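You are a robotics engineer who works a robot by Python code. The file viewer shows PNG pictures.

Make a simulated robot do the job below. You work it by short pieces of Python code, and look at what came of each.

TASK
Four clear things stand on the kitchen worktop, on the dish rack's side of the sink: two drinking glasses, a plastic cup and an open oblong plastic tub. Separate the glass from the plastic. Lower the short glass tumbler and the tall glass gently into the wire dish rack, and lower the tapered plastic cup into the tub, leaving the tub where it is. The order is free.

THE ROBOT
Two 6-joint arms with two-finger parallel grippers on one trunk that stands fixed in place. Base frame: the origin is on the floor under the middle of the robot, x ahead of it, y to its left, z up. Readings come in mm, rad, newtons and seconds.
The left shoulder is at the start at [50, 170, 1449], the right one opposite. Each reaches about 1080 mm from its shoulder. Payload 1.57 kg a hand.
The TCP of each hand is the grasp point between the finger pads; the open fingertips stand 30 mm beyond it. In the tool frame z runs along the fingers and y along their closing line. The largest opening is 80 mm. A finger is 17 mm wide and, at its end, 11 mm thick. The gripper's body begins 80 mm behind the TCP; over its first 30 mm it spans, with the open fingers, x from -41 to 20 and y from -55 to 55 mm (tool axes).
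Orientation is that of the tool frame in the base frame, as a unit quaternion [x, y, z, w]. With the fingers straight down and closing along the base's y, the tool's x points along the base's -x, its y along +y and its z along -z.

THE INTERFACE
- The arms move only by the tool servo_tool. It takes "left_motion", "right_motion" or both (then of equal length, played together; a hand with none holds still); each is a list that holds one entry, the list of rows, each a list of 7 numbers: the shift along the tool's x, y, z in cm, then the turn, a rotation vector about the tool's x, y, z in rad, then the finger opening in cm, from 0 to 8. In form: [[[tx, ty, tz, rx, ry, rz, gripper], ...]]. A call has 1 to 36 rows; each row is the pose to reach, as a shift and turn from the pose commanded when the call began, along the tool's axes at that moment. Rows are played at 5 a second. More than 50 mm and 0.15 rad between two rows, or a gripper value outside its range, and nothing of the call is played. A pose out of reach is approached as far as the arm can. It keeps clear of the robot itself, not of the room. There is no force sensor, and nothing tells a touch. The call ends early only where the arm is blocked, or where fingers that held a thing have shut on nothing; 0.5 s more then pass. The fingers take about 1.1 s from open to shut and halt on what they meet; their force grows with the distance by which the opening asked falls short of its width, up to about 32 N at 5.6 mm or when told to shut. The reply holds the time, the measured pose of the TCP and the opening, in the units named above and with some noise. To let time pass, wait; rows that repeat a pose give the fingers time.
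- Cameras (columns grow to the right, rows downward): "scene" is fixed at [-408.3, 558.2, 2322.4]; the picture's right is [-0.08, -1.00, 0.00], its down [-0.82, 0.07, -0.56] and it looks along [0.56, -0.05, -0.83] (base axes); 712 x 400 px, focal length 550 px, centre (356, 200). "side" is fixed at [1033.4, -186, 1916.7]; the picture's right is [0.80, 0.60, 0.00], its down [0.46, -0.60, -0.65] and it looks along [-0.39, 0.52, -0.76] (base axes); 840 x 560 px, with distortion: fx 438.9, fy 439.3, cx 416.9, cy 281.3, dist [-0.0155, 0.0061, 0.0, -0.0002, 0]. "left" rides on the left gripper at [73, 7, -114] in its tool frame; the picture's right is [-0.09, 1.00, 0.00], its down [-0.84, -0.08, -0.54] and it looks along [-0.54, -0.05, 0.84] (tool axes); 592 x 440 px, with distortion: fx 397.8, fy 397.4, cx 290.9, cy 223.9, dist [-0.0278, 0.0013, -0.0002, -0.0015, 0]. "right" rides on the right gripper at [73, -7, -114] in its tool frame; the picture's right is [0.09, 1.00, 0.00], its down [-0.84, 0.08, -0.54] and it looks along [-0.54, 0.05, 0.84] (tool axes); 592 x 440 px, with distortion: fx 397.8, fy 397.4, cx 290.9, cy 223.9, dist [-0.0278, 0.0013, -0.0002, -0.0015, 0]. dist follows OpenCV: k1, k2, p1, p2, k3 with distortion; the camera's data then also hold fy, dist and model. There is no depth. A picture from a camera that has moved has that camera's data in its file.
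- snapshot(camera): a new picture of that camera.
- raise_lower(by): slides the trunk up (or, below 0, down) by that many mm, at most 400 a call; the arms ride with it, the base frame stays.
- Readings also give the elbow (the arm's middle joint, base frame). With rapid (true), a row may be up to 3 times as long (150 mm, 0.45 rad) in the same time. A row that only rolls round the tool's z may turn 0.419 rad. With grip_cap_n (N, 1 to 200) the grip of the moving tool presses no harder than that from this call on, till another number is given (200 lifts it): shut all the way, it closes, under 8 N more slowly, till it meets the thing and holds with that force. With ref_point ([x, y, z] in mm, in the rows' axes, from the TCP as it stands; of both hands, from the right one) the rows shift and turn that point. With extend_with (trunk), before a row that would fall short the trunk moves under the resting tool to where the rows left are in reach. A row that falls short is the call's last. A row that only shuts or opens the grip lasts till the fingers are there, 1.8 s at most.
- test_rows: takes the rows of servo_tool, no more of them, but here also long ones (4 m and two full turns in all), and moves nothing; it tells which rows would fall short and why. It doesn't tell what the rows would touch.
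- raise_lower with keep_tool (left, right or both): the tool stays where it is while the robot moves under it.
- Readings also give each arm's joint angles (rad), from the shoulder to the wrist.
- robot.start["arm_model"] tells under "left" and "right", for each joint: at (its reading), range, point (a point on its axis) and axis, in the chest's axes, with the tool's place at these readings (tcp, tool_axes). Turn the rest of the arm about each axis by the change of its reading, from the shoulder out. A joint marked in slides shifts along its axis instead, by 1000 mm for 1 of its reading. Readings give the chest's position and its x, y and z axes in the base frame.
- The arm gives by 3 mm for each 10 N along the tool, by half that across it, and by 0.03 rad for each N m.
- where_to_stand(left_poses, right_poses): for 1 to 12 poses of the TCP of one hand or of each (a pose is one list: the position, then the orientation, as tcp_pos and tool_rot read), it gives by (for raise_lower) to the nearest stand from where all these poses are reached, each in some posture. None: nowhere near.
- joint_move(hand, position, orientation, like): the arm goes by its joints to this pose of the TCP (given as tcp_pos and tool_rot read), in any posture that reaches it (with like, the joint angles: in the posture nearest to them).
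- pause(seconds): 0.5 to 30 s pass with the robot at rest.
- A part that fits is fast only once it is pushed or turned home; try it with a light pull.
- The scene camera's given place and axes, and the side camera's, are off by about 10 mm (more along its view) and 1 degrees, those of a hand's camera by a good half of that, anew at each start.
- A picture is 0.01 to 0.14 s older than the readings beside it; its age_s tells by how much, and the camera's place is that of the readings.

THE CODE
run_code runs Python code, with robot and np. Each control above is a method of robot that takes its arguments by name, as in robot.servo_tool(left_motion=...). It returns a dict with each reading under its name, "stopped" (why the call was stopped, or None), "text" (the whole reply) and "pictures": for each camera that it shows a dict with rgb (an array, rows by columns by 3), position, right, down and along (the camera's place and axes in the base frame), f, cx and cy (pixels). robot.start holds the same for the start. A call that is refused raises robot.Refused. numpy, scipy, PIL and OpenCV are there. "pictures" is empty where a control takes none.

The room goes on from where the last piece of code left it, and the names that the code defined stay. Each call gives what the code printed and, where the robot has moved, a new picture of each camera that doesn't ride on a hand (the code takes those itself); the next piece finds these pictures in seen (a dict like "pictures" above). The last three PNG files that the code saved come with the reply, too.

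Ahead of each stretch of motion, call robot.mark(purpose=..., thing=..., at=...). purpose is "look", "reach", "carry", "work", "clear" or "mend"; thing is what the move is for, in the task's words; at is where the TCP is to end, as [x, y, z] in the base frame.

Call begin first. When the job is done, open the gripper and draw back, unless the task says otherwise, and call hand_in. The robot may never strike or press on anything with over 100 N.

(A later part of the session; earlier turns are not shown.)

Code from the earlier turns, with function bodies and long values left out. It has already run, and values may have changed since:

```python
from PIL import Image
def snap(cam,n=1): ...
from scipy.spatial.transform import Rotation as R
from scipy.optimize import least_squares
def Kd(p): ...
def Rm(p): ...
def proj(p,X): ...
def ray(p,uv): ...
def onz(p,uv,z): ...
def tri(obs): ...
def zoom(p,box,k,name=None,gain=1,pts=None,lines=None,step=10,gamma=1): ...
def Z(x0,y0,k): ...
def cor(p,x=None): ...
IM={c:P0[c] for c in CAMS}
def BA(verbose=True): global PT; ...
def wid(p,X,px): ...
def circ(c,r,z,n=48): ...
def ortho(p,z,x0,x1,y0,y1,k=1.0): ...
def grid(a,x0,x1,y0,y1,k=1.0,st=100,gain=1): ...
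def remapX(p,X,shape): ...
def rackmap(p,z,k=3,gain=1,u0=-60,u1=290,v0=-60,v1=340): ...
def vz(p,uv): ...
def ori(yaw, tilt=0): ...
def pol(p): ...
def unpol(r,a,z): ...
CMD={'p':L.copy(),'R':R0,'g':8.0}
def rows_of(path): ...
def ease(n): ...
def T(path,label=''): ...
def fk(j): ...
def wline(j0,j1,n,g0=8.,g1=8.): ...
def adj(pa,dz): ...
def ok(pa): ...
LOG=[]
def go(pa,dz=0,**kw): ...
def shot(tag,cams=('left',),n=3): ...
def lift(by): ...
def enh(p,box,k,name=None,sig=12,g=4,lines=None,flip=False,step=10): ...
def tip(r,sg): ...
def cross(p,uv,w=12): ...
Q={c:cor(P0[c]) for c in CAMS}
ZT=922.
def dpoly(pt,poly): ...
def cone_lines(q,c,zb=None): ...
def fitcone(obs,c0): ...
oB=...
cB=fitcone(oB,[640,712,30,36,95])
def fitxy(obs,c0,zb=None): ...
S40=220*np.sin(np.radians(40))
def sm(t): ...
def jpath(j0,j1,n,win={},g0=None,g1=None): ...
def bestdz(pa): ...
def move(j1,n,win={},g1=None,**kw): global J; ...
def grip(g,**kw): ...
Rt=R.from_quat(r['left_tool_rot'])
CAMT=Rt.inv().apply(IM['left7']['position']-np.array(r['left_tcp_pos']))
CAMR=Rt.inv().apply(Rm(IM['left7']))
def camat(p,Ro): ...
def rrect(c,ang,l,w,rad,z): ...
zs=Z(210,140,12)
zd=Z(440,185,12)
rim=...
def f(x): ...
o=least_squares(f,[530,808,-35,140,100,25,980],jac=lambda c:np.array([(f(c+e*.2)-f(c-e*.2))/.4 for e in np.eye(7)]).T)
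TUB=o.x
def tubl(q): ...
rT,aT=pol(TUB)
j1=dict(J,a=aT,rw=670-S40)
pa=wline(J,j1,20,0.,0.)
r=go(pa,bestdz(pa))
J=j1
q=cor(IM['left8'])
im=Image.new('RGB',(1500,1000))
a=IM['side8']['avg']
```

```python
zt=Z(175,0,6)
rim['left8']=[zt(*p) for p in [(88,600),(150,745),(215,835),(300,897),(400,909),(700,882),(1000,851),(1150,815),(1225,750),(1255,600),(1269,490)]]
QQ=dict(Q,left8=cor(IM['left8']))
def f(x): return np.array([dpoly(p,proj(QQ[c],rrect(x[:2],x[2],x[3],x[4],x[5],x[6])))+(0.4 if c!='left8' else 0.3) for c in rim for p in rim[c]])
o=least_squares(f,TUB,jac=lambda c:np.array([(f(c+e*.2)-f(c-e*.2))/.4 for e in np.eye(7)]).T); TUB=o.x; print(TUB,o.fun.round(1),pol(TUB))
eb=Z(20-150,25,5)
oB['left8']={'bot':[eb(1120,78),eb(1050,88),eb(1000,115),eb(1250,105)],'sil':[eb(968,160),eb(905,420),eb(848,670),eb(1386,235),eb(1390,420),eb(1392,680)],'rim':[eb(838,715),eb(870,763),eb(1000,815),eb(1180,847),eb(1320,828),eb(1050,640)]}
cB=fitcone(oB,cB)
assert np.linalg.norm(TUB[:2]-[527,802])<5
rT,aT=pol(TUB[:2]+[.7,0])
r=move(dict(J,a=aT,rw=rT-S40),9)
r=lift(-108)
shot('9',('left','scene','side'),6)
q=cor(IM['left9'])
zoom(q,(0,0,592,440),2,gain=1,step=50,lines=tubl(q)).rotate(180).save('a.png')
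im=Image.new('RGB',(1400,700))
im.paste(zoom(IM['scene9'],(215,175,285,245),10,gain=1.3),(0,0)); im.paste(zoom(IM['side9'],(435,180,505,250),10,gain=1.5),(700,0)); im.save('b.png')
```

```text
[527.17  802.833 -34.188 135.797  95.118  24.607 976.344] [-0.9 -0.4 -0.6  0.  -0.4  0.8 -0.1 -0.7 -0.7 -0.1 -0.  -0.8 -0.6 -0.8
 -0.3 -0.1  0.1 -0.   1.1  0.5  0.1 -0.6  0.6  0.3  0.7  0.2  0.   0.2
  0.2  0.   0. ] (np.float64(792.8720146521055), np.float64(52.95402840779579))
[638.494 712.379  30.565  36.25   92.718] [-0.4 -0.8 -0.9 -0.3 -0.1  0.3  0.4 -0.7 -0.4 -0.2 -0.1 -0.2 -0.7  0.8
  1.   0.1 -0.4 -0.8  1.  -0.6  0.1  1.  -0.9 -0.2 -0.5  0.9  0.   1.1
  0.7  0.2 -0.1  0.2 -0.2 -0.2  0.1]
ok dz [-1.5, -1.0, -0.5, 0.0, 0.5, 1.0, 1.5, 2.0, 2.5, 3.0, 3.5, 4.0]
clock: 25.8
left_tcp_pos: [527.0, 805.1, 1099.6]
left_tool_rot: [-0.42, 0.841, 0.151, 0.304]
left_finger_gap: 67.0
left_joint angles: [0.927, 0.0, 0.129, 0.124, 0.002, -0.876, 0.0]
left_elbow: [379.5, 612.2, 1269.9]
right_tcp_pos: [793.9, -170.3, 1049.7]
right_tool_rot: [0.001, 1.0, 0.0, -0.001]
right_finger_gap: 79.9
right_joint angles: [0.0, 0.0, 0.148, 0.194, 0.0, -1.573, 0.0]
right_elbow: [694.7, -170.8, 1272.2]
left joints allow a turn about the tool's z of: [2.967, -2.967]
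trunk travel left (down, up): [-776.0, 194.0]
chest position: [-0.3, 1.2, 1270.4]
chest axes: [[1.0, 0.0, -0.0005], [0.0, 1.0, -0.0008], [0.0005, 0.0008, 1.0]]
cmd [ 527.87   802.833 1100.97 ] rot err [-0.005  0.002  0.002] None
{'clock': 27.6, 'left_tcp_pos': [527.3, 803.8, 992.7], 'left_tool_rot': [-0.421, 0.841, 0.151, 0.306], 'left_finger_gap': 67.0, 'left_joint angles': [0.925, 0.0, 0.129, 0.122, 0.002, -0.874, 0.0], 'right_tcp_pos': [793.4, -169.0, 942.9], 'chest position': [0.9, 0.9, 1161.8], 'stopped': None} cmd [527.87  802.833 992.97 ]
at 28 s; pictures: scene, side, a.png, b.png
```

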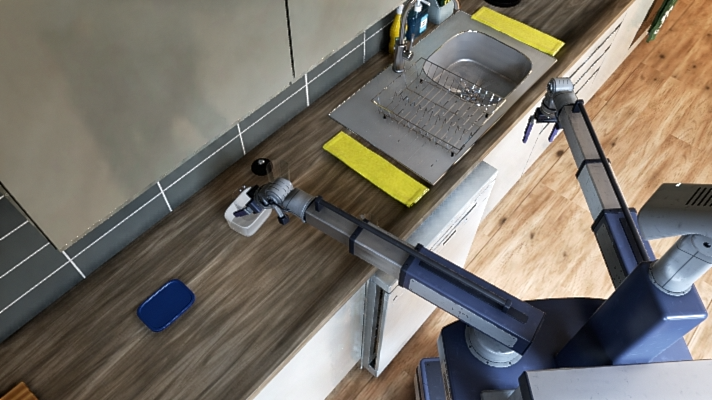

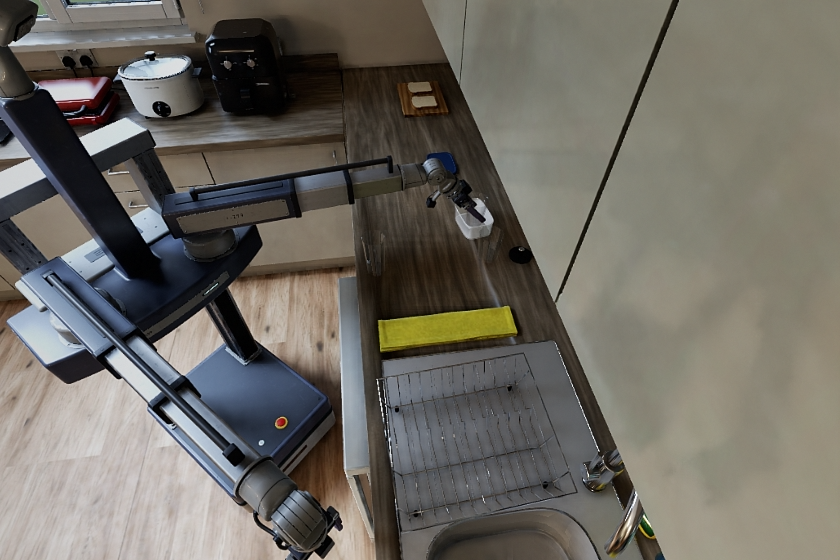

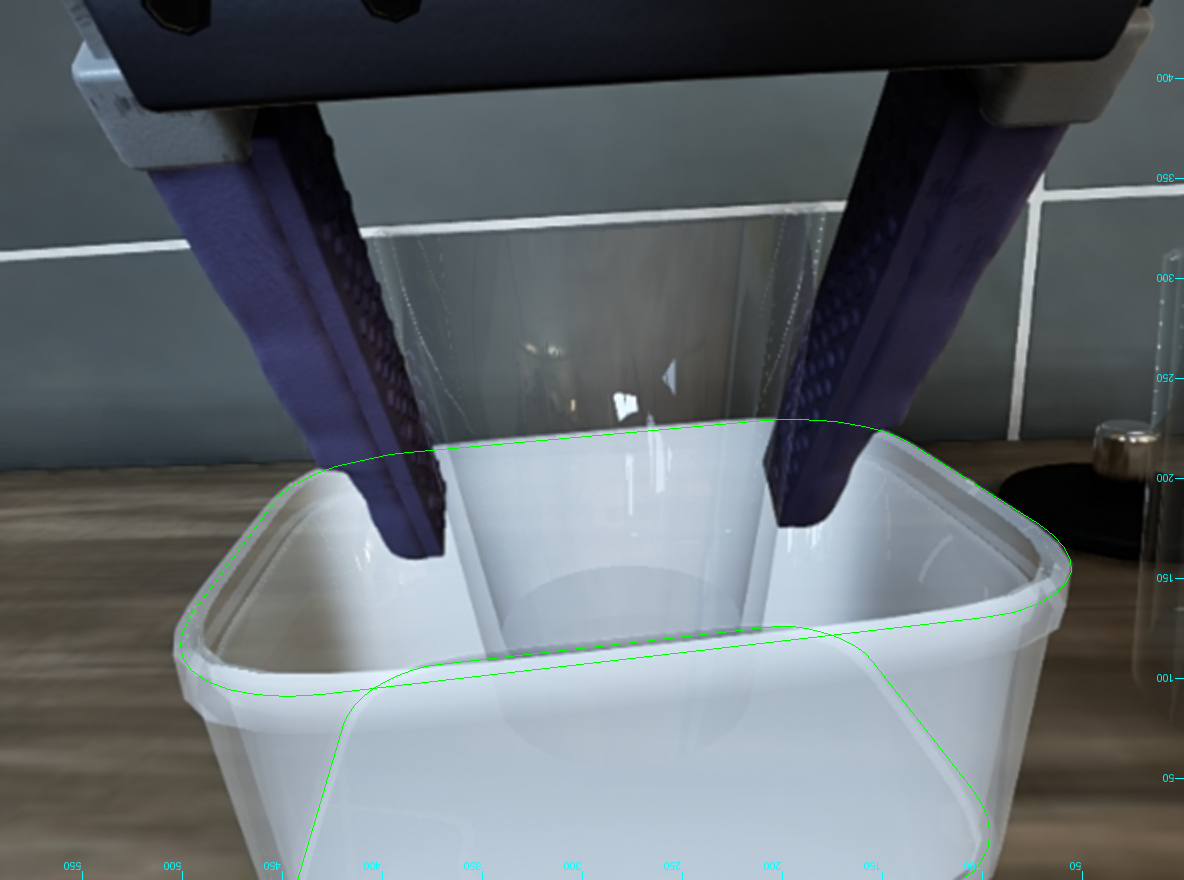

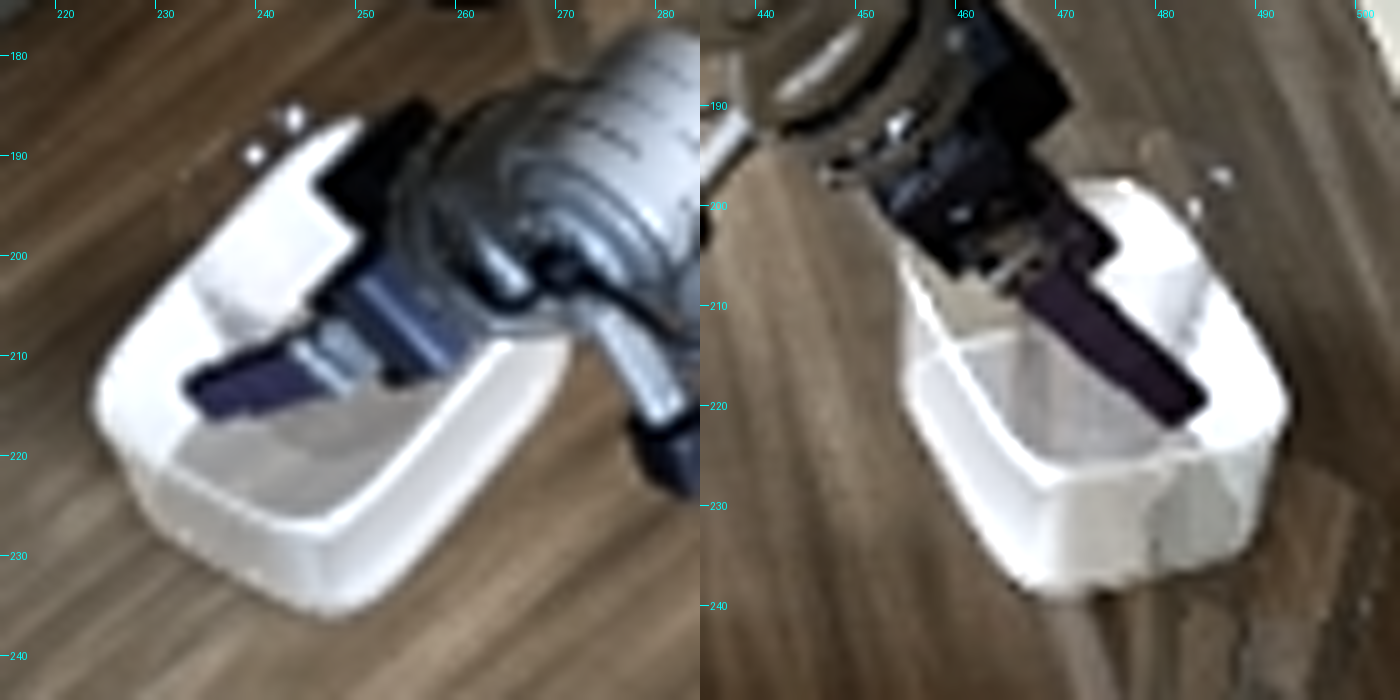

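```python
r=lift(-14.5)
shot('10',('left',),4)
robot.mark(purpose='clear',thing='tapered plastic cup',at=[527,803,1066])
r=grip(8)
shot('11',('left',),4)
im=Image.new('RGB',(1184,1760))
im.paste(zoom(IM['left10'],(0,0,592,440),2,step=50).rotate(180),(0,0)); im.paste(zoom(IM['left11'],(0,0,592,440),2,step=50).rotate(180),(0,880)); im.save('a.png')
```

```text
{'clock': 29.3, 'left_tcp_pos': [527.4, 804.0, 978.9], 'left_tool_rot': [-0.421, 0.84, 0.152, 0.307], 'left_finger_gap': 66.7, 'left_joint angles': [0.925, 0.0, 0.129, 0.122, 0.002, -0.873, 0.0], 'right_tcp_pos': [792.6, -169.5, 927.3], 'chest position': [0.9, 0.7, 1147.9], 'stopped': None} cmd [527.87  802.833 978.47 ]
{'clock': 30.8, 'left_tcp_pos': [527.3, 803.5, 978.7], 'left_tool_rot': [-0.421, 0.84, 0.152, 0.307], 'left_finger_gap': 79.8, 'left_joint angles': [0.925, 0.0, 0.127, 0.122, 0.002, -0.871, 0.0], 'chest axes': [[1.0, 0.0, -0.0005], [0.0, 1.0, -0.0007], [0.0005, 0.0007, 1.0]], 'stopped': None}
at 31 s; pictures: scene, side, a.png
```

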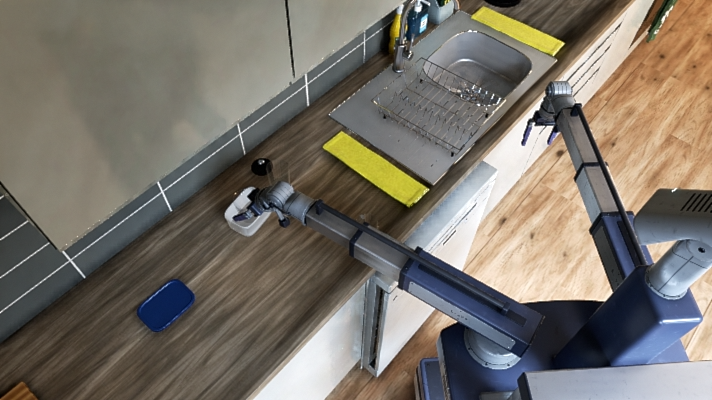

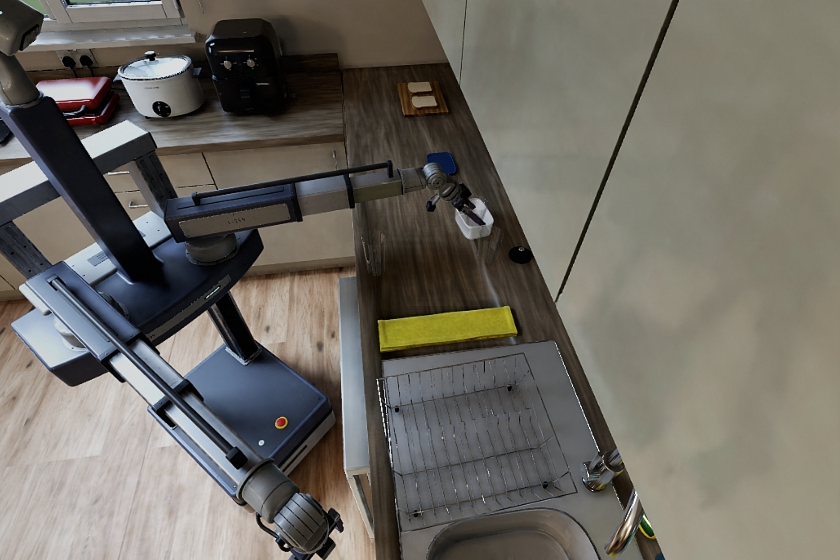

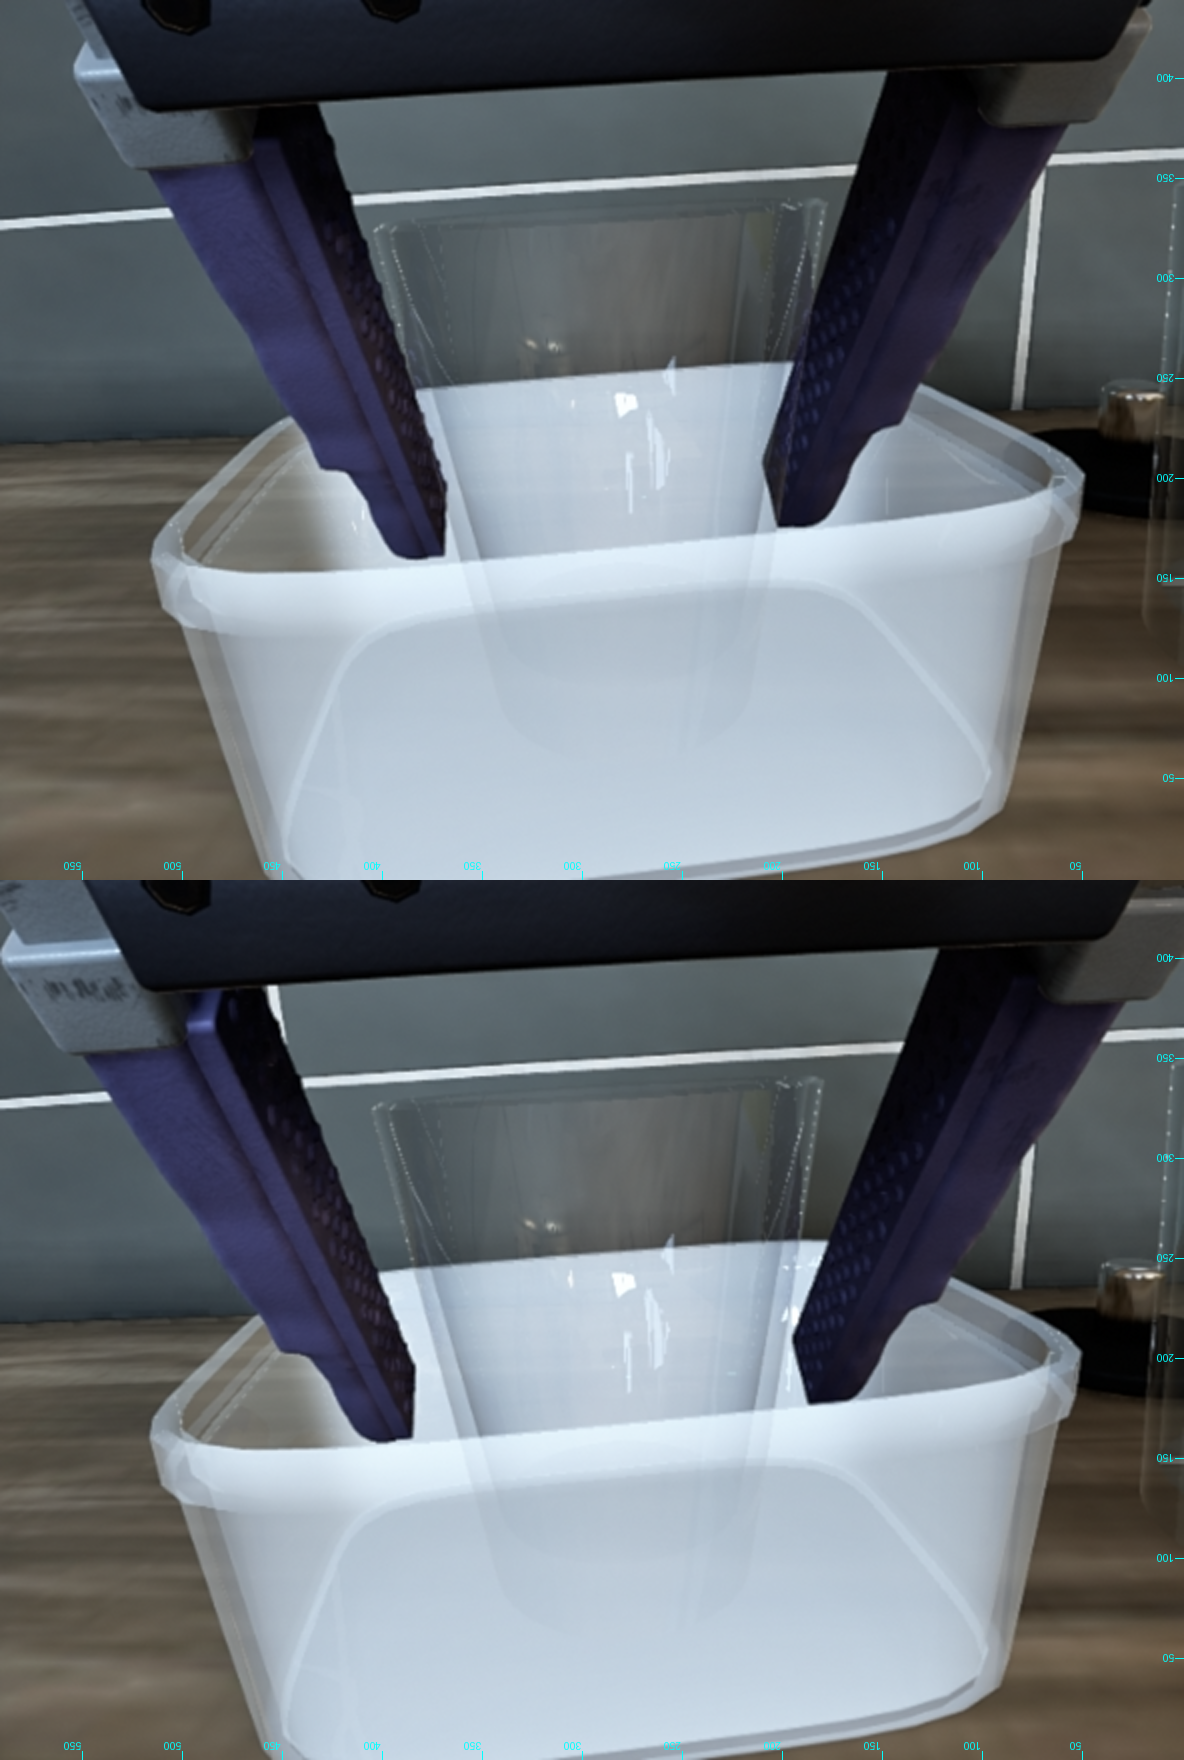

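```python
robot.mark(purpose='clear',thing='tapered plastic cup',at=[527,803,1060])
r=lift(82)
robot.mark(purpose='reach',thing='short glass tumbler',at=[638.5,712.4,978])
rB,aB=pol(cB[:2]+[.7,-.7])
j1=dict(J,a=aB,rw=rB-78-S40)
pa=wline(J,j1,9)
r=go(pa,bestdz(pa)); J=j1
shot('12',('left','scene','side'),6)
q=cor(IM['left12'])
zoom(q,(0,0,592,440),2,gain=1.4,step=50,lines=list(cone_lines(q,cB))+tubl(q)).rotate(180).save('a.png')
```

```text
{'clock': 32.4, 'left_tcp_pos': [526.8, 805.0, 1060.0], 'left_tool_rot': [-0.421, 0.84, 0.152, 0.307], 'left_finger_gap': 79.8, 'left_joint angles': [0.927, 0.0, 0.127, 0.122, 0.003, -0.873, 0.0], 'right_tcp_pos': [794.5, -168.9, 1009.3], 'chest position': [-0.1, 1.3, 1229.4], 'stopped': None} cmd [ 527.87   802.833 1060.47 ]
ok dz [-2.5, -2.0, -1.5, -1.0, -0.5, 0.0, 0.5, 1.0, 1.5, 2.0, 2.5, 3.0]
clock: 34.7
left_tcp_pos: [581.4, 660.8, 1060.4]
left_tool_rot: [-0.344, 0.874, 0.127, 0.318]
left_finger_gap: 79.8
left_joint angles: [0.742, 0.0, 0.093, 0.087, -0.007, -0.869, 0.009]
left_elbow: [405.7, 494.6, 1230.5]
right_tcp_pos: [794.4, -169.2, 1009.3]
right_tool_rot: [0.001, 1.0, 0.0, -0.001]
right_finger_gap: 79.9
right_joint angles: [0.0, 0.0, 0.148, 0.194, 0.0, -1.573, 0.0]
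right_elbow: [693.0, -171.1, 1231.1]
left joints allow a turn about the tool's z of: [2.967, -2.967]
trunk travel left (down, up): [-735.0, 235.0]
chest position: [-0.1, 1.0, 1229.4]
chest axes: [[1.0, 0.0, -0.0005], [0.0, 1.0, -0.0006], [0.0005, 0.0006, 1.0]]
cmd [ 581.75   658.912 1060.47 ] rot err [0.003 0.001 0.008] None
at 35 s; pictures: scene, side, a.png
```

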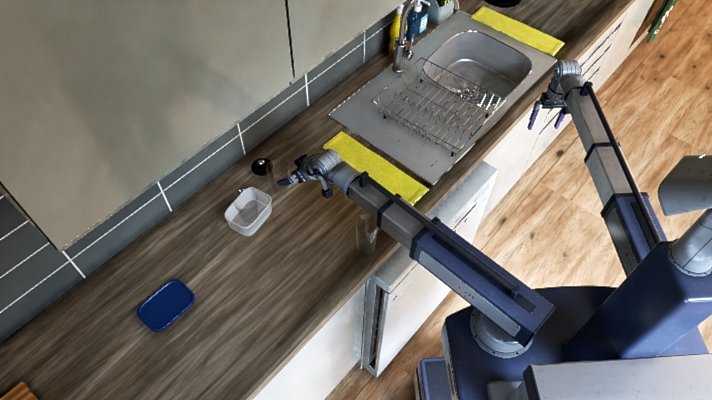

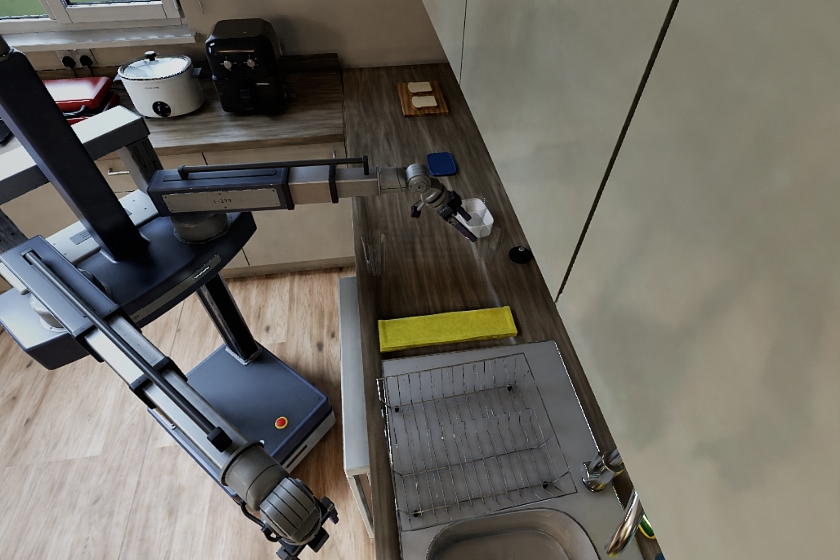

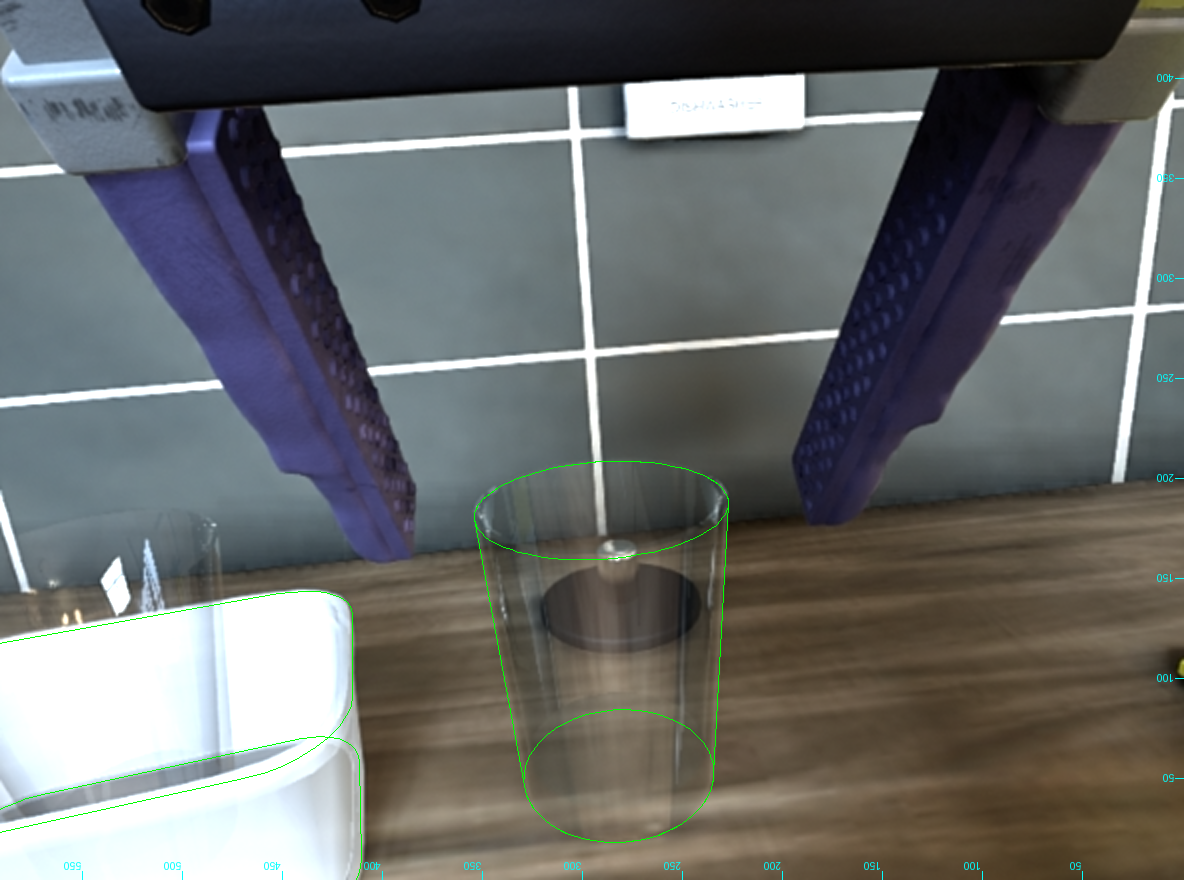

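```python
r=lift(-82)
shot('13',('left',),6)
q=cor(IM['left13'])
zoom(q,(150,100,450,380),4,gain=1.5,step=50,lines=list(cone_lines(q,cB))).rotate(180).save('a.png')
```

```text
{'clock': 36.2, 'left_tcp_pos': [581.9, 658.6, 978.8], 'left_tool_rot': [-0.344, 0.874, 0.126, 0.319], 'left_finger_gap': 79.8, 'left_joint angles': [0.742, 0.0, 0.093, 0.087, -0.007, -0.867, 0.007], 'right_tcp_pos': [793.6, -168.6, 926.9], 'chest position': [0.6, 0.8, 1147.9], 'stopped': None} cmd [581.75  658.912 978.47 ]
at 36 s; pictures: scene, side, a.png
```

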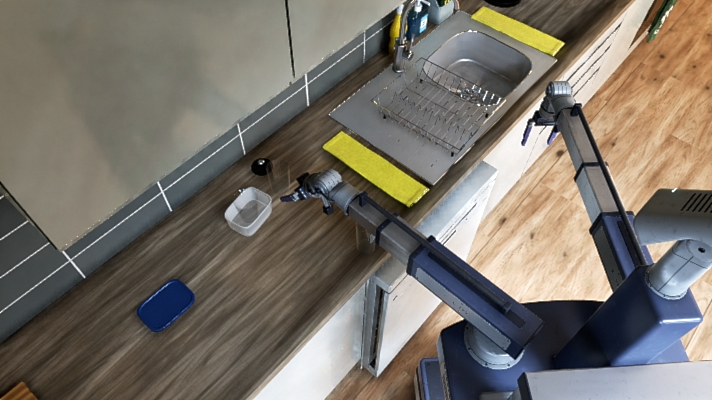

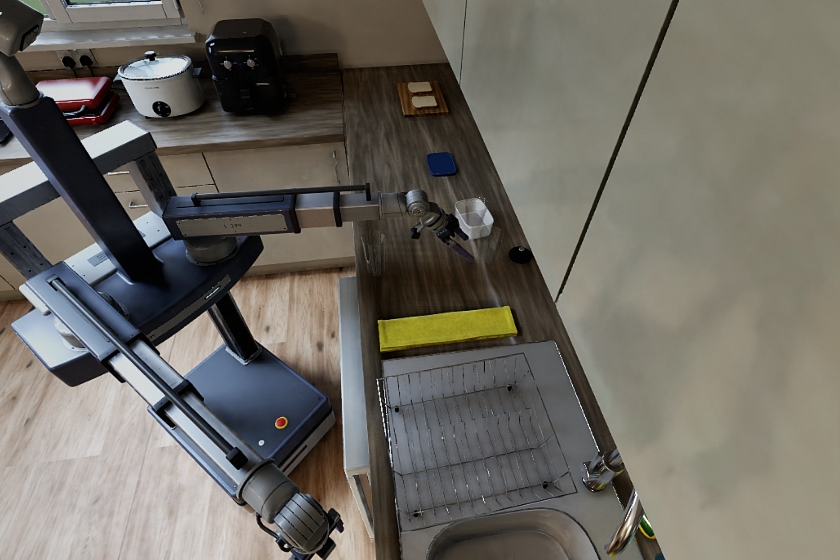

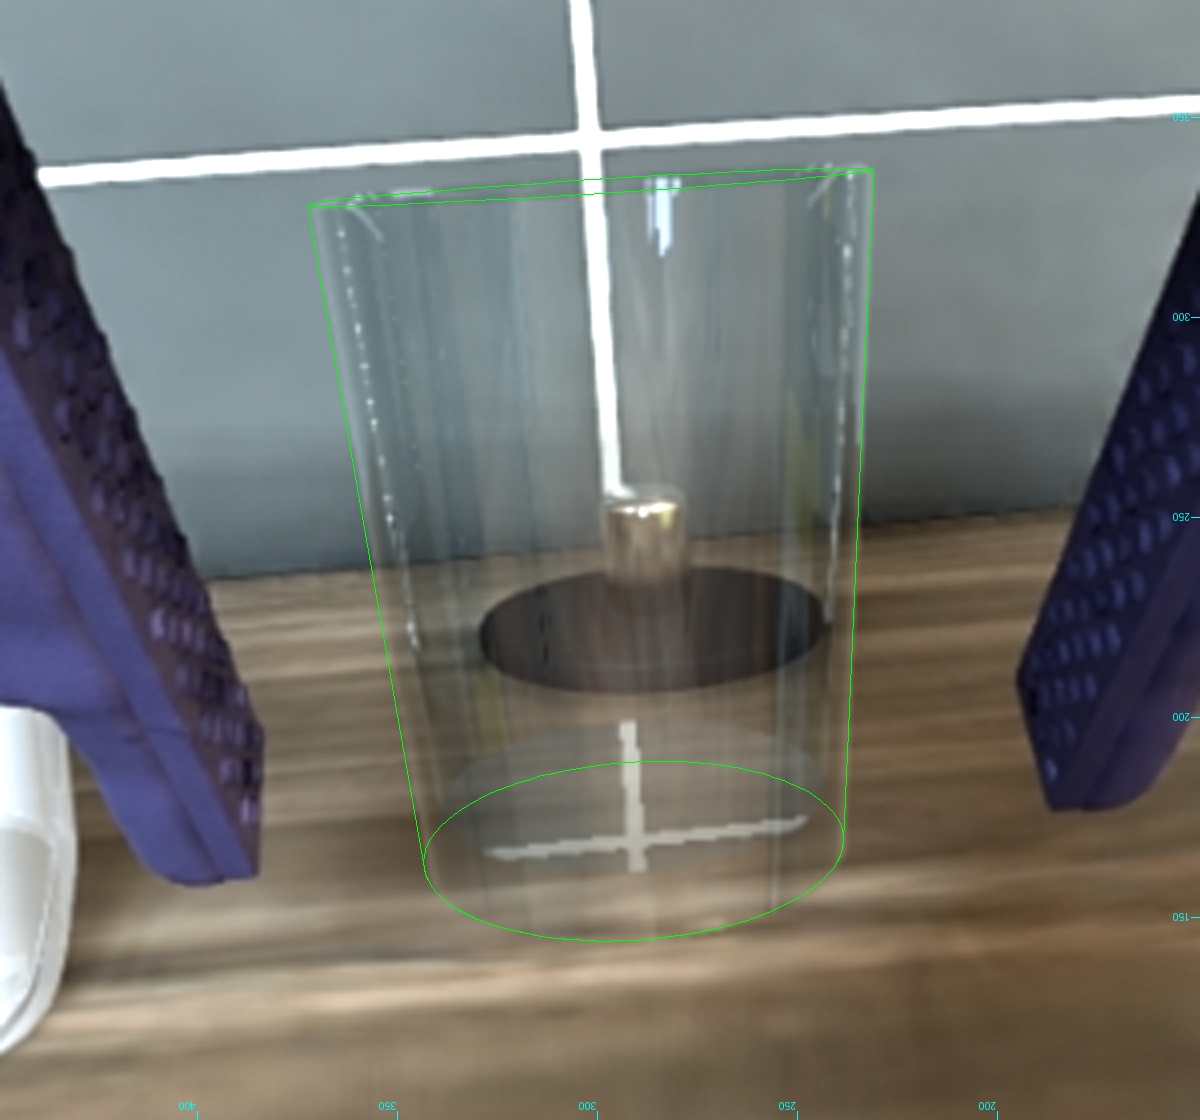

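```python
r=move(dict(J,rw=rB-S40),8)
shot('14',('left',),4)
q=cor(IM['left14'])
zoom(q,(100,20,500,400),3,gain=1.4,step=50,lines=cone_lines(q,cB)).rotate(180).save('b.png')
```

```text
ok dz [-2.5, -2.0, -1.5, -1.0, -0.5, 0.0, 0.5, 1.0, 1.5, 2.0, 2.5]
clock: 38.1
left_tcp_pos: [639.2, 711.1, 979.2]
left_tool_rot: [-0.344, 0.874, 0.127, 0.318]
left_finger_gap: 79.8
left_joint angles: [0.742, 0.0, 0.131, 0.126, -0.009, -0.869, 0.009]
left_elbow: [462.6, 547.7, 1148.4]
right_tcp_pos: [793.8, -168.5, 926.8]
right_tool_rot: [0.001, 1.0, 0.0, -0.001]
right_finger_gap: 79.9
right_joint angles: [0.0, 0.0, 0.148, 0.194, 0.0, -1.573, 0.0]
right_elbow: [693.3, -167.7, 1148.2]
left joints allow a turn about the tool's z of: [2.967, -2.967]
trunk travel left (down, up): [-653.0, 317.0]
chest position: [0.8, 1.0, 1147.9]
chest axes: [[1.0, 0.0, -0.0006], [0.0, 1.0, -0.0007], [0.0006, 0.0007, 1.0]]
cmd [639.194 711.679 978.47 ] rot err [0.003 0.001 0.008] None
at 38 s; pictures: scene, side, b.png
```

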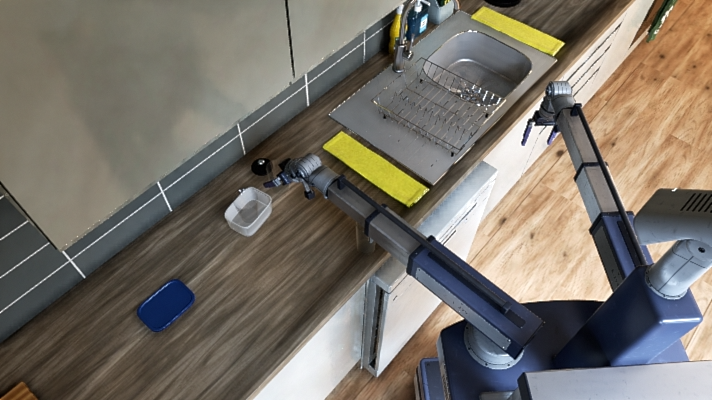

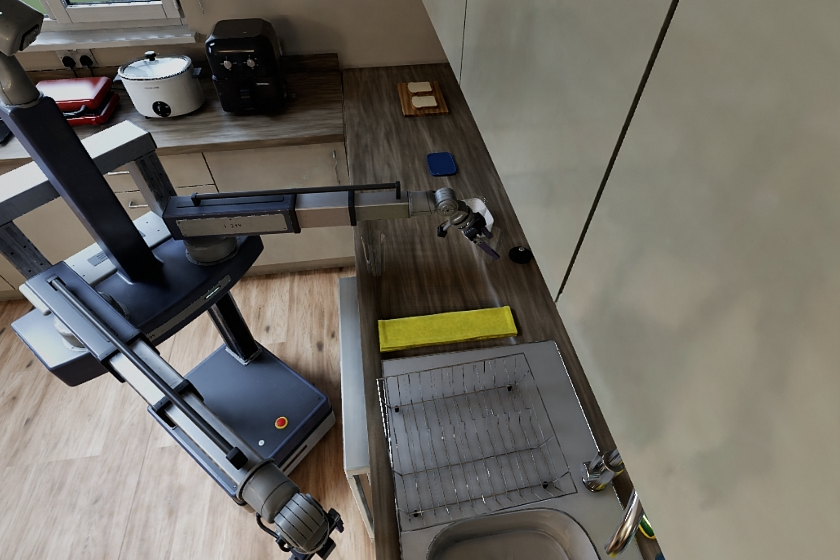

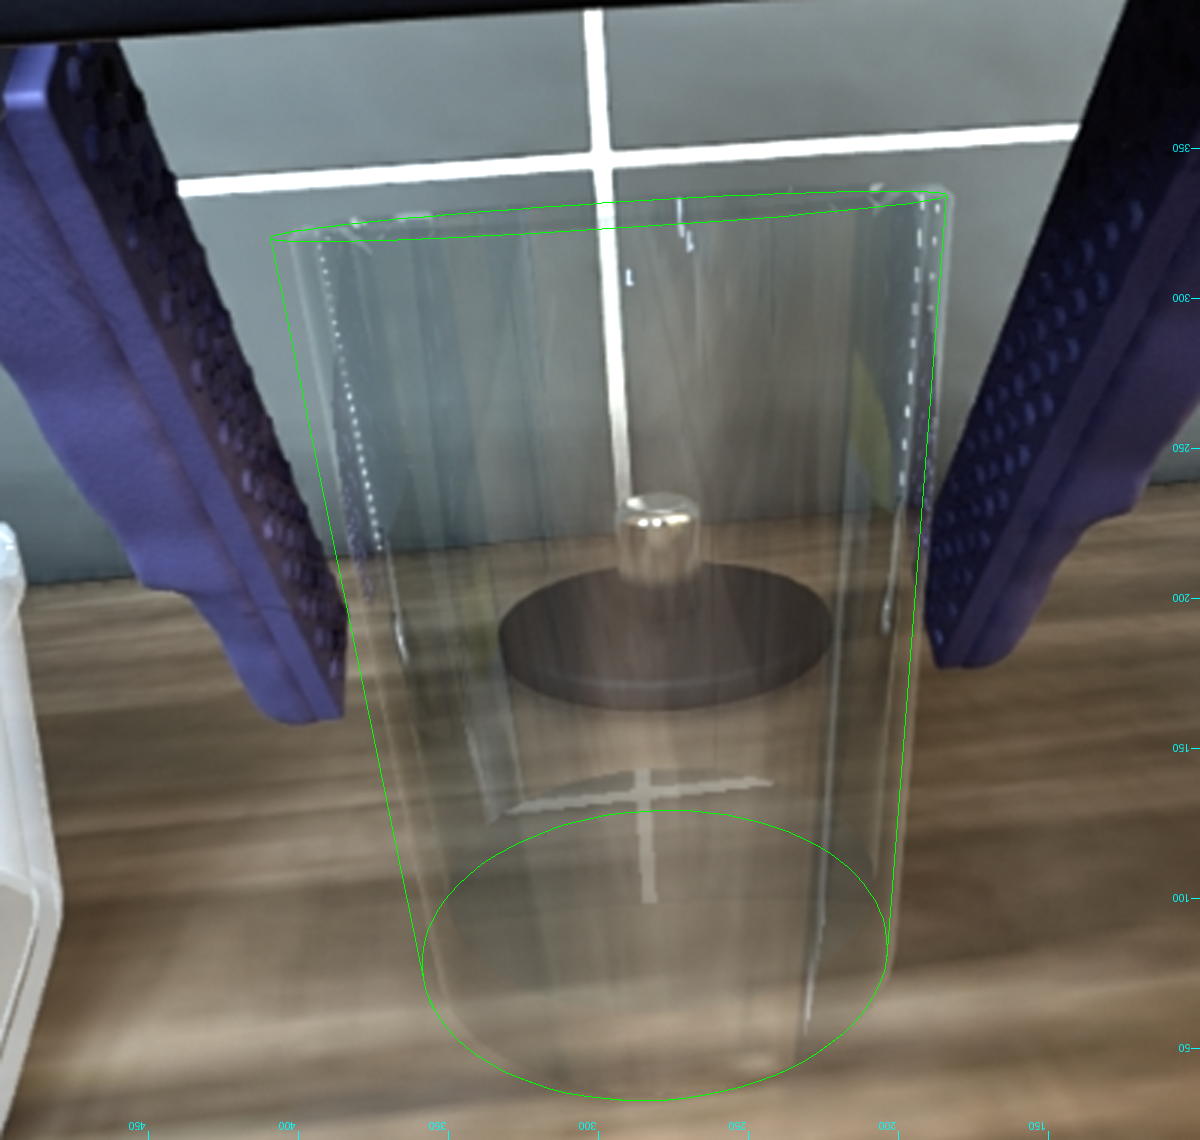

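```python
r=grip(0,grip_cap_n=20)
shot('15',('left',),6)
zoom(IM['left15'],(100,20,500,400),2,gain=1.4,step=50).rotate(180).save('a.png')
O=PT['F3'][:2].copy()
U=(PT['F4']-PT['F3']+PT['F2']-PT['F1'])[:2]; V=(PT['F1']-PT['F3']+PT['F2']-PT['F4'])[:2]
ang=(np.arctan2(U[1],U[0])+np.arctan2(V[1],V[0])-np.pi/2)/2
U=np.array([np.cos(ang),np.sin(ang)]);V=np.array([-U[1],U[0]])
if 62<r['left_finger_gap']<74:
    robot.mark(purpose='carry',thing='short glass tumbler',at=[959,143,1005])
    r=lift(130); print(r['chest axes'])
    shot('16',('left','scene','side'),8)
    zoom(IM['left16'],(100,20,500,400),2,gain=1.4,step=50).rotate(180).save('b.png')
    im=Image.new('RGB',(1440,960))
    im.paste(rackmap(Q['left'],947,k=4,gain=1.2,u0=80,u1=260,v0=-20,v1=220),(0,0)); im.paste(rackmap(cor(IM['side16']),947,k=4,gain=1.8,u0=80,u1=260,v0=-20,v1=220),(720,0)); im.save('c.png')
```

```text
{'clock': 39.4, 'left_tcp_pos': [639.0, 711.3, 979.3], 'left_tool_rot': [-0.342, 0.875, 0.125, 0.32], 'left_finger_gap': 68.6, 'left_joint angles': [0.742, 0.0, 0.131, 0.126, -0.005, -0.869, 0.005], 'chest axes': [[1.0, 0.0, -0.0005], [0.0, 1.0, -0.0005], [0.0005, 0.0005, 1.0]], 'stopped': None}
{'clock': 41.5, 'left_tcp_pos': [638.9, 712.1, 1108.5], 'left_tool_rot': [-0.344, 0.874, 0.126, 0.32], 'left_finger_gap': 68.6, 'left_joint angles': [0.742, 0.0, 0.131, 0.126, -0.003, -0.869, 0.005], 'right_tcp_pos': [793.7, -169.6, 1056.0], 'chest position': [0.6, -0.2, 1277.2], 'stopped': None} cmd [ 639.194  711.679 1108.47 ]
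[[1.0, 0.0, -0.0008], [0.0, 1.0, -0.0008], [0.0008, 0.0008, 1.0]]
at 42 s; pictures: scene, side, a.png, b.png, c.png
```

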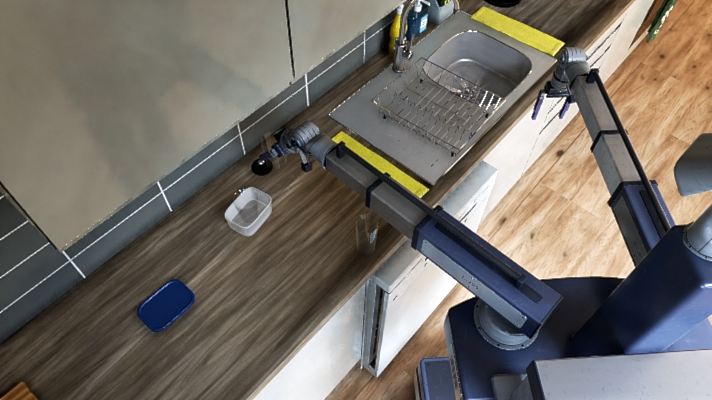

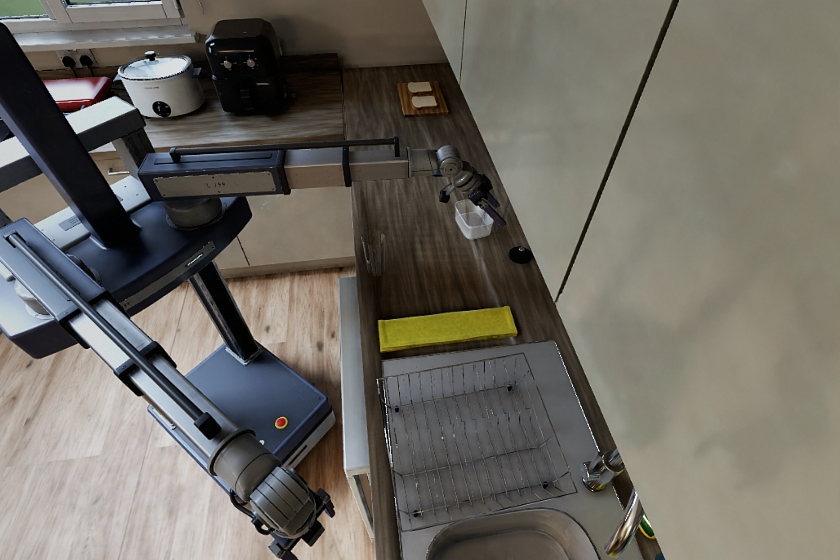

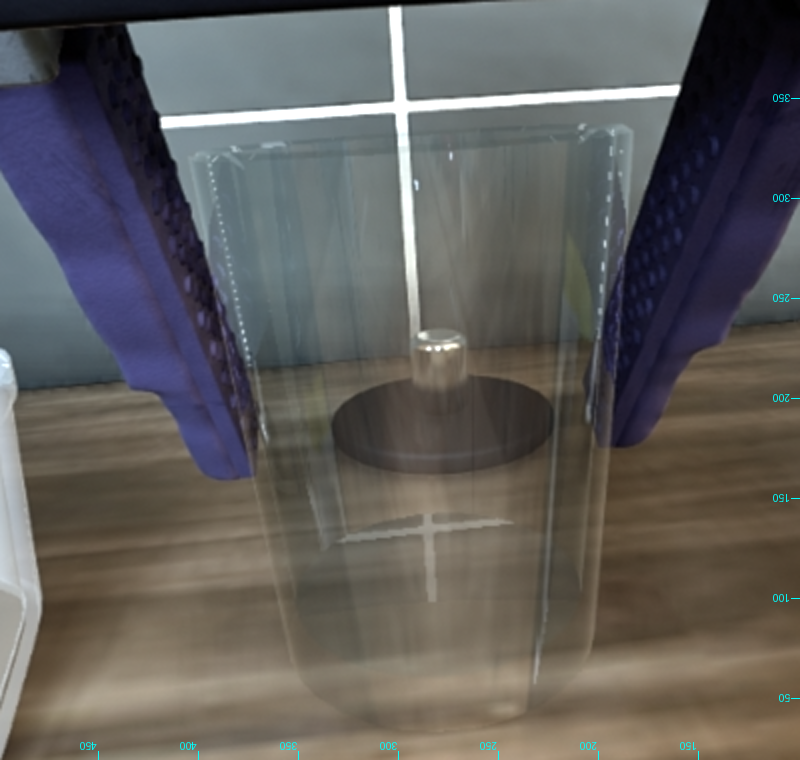

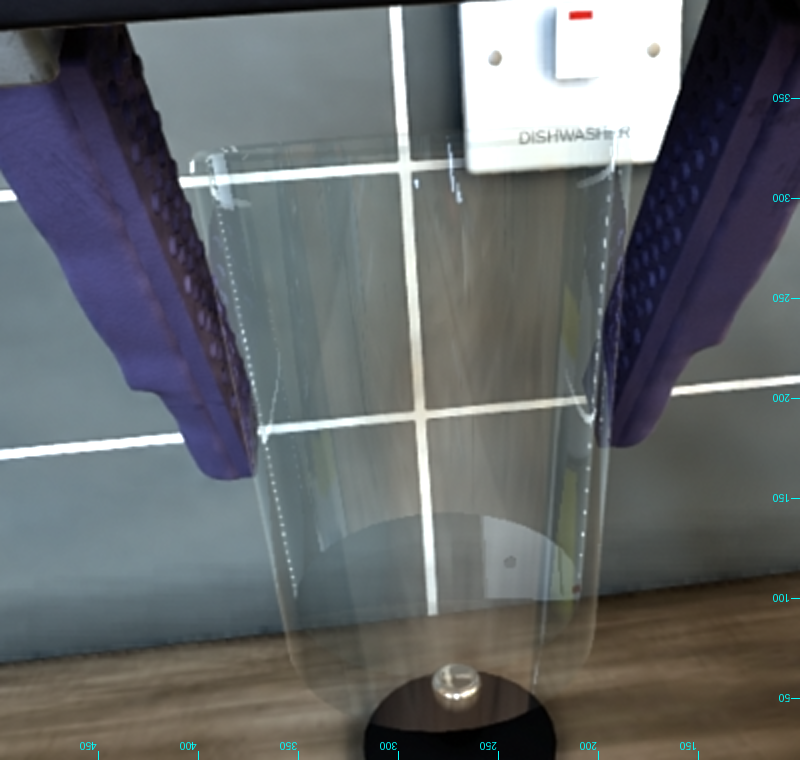

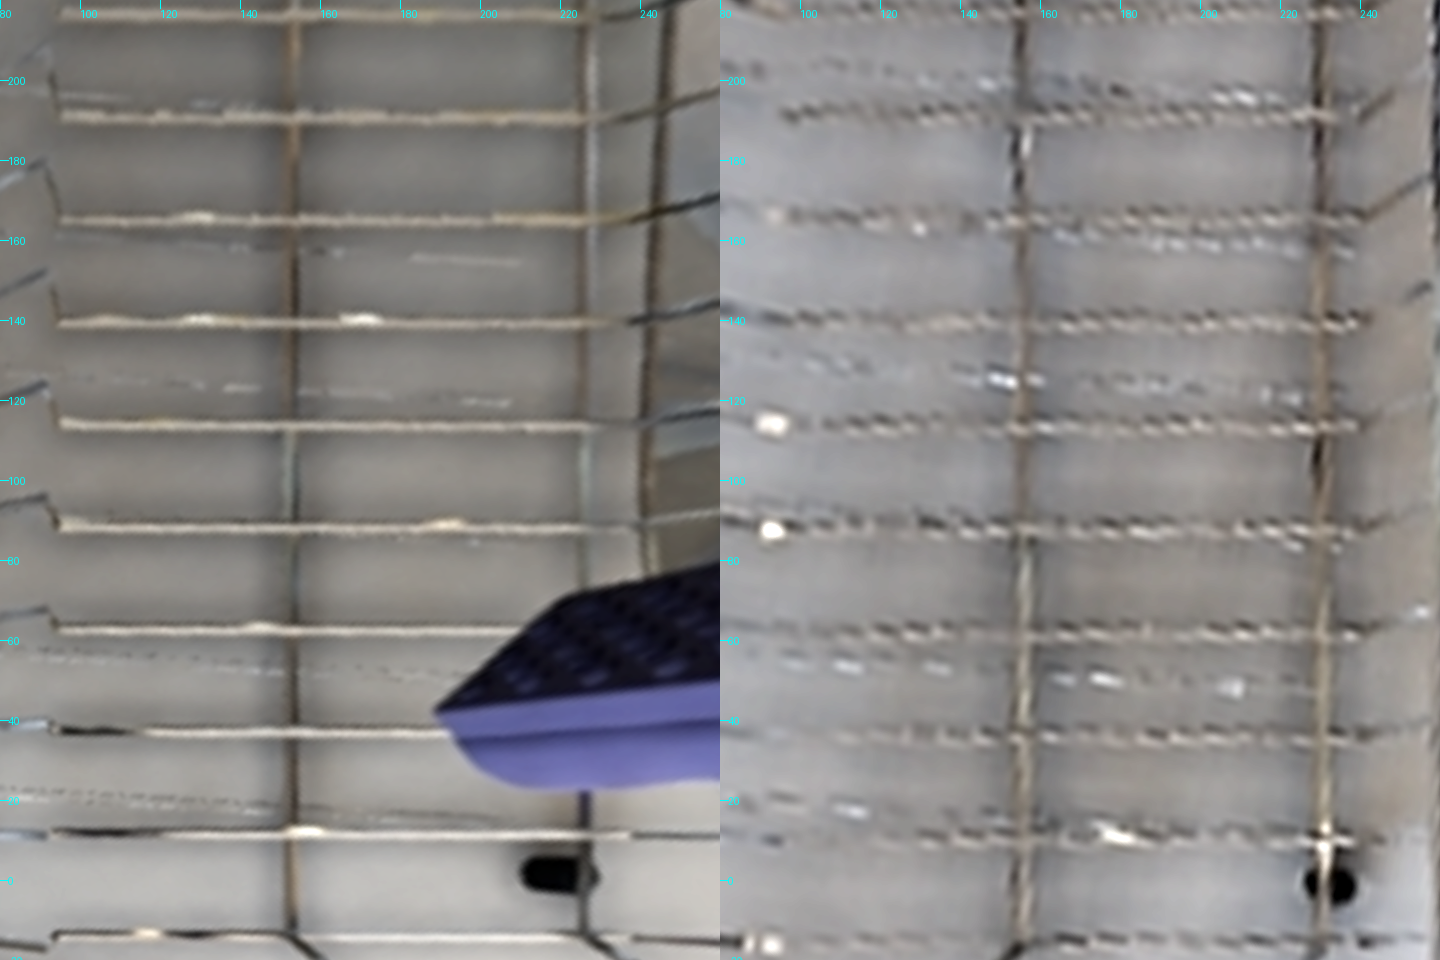

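```python
pB=O+165*U+152.6*V; print(pB)
rr,aa=pol(pB)
robot.mark(purpose='carry',thing='short glass tumbler',at=[float(pB[0]),float(pB[1]),1005])
j1=dict(J,a=aa,rw=rr-S40)
pa=wline(J,j1,28,0.,0.)
r=go(pa,bestdz(pa)); J=j1
shot('17',('left','scene','side'),6)
if r['stopped'] is None and r['left_finger_gap']>66 and np.linalg.norm(np.array(r['left_tcp_pos'])-CMD['p'])<4:
    r=lift(-88)
    shot('18',('left','scene','side'),6)
    q=cor(IM['left18'])
    WV=-14.5+25.7*np.arange(13)
    def wl(q,z=947): return [proj(q,np.array([np.r_[O+u*U+v*V,z] for u in np.linspace(95,238,8)])) for v in WV]
    zoom(q,(0,0,592,440),2,gain=1.3,step=50,lines=wl(q)+list(cone_lines(q,np.r_[pB,cB[2:]],ZT+42))).rotate(180).save('a.png')
    zoom(q,(0,0,592,440),2,gain=1.3,step=50).rotate(180).save('b.png')
```

```text
[959.297 144.37 ]
ok dz [-3.5, -3.0, -2.5, -2.0, -1.5, -1.0, -0.5, 0.0, 0.5, 1.0]
clock: 48.0
left_tcp_pos: [960.9, 144.2, 1109.4]
left_tool_rot: [0.014, 0.939, -0.003, 0.343]
left_finger_gap: 68.6
left_joint angles: [-0.03, 0.0, 0.187, 0.182, -0.005, -0.869, 0.003]
left_elbow: [720.4, 151.6, 1278.9]
right_tcp_pos: [794.3, -169.3, 1056.5]
right_tool_rot: [0.001, 1.0, 0.0, -0.001]
right_finger_gap: 79.9
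right_joint angles: [0.0, 0.0, 0.148, 0.194, 0.0, -1.573, 0.0]
right_elbow: [691.7, -168.9, 1277.1]
left joints allow a turn about the tool's z of: [2.967, -2.967]
trunk travel left (down, up): [-783.0, 187.0]
chest position: [1.3, 0.8, 1276.9]
chest axes: [[1.0, 0.0, -0.0012], [0.0, 1.0, 0.0], [0.0012, 0.0, 1.0]]
cmd [ 959.297  144.37  1108.47 ] rot err [ 0.004 -0.002 -0.   ] None
{'clock': 49.4, 'left_tcp_pos': [960.2, 145.1, 1018.9], 'left_tool_rot': [0.014, 0.939, -0.004, 0.344], 'left_finger_gap': 68.6, 'left_joint angles': [-0.03, 0.0, 0.185, 0.182, -0.005, -0.867, 0.002], 'right_tcp_pos': [794.0, -171.4, 967.4], 'chest position': [2.3, 0.5, 1187.6], 'stopped': None} cmd [ 959.297  144.37  1020.47 ]
at 49 s; pictures: scene, side, a.png, b.png
```

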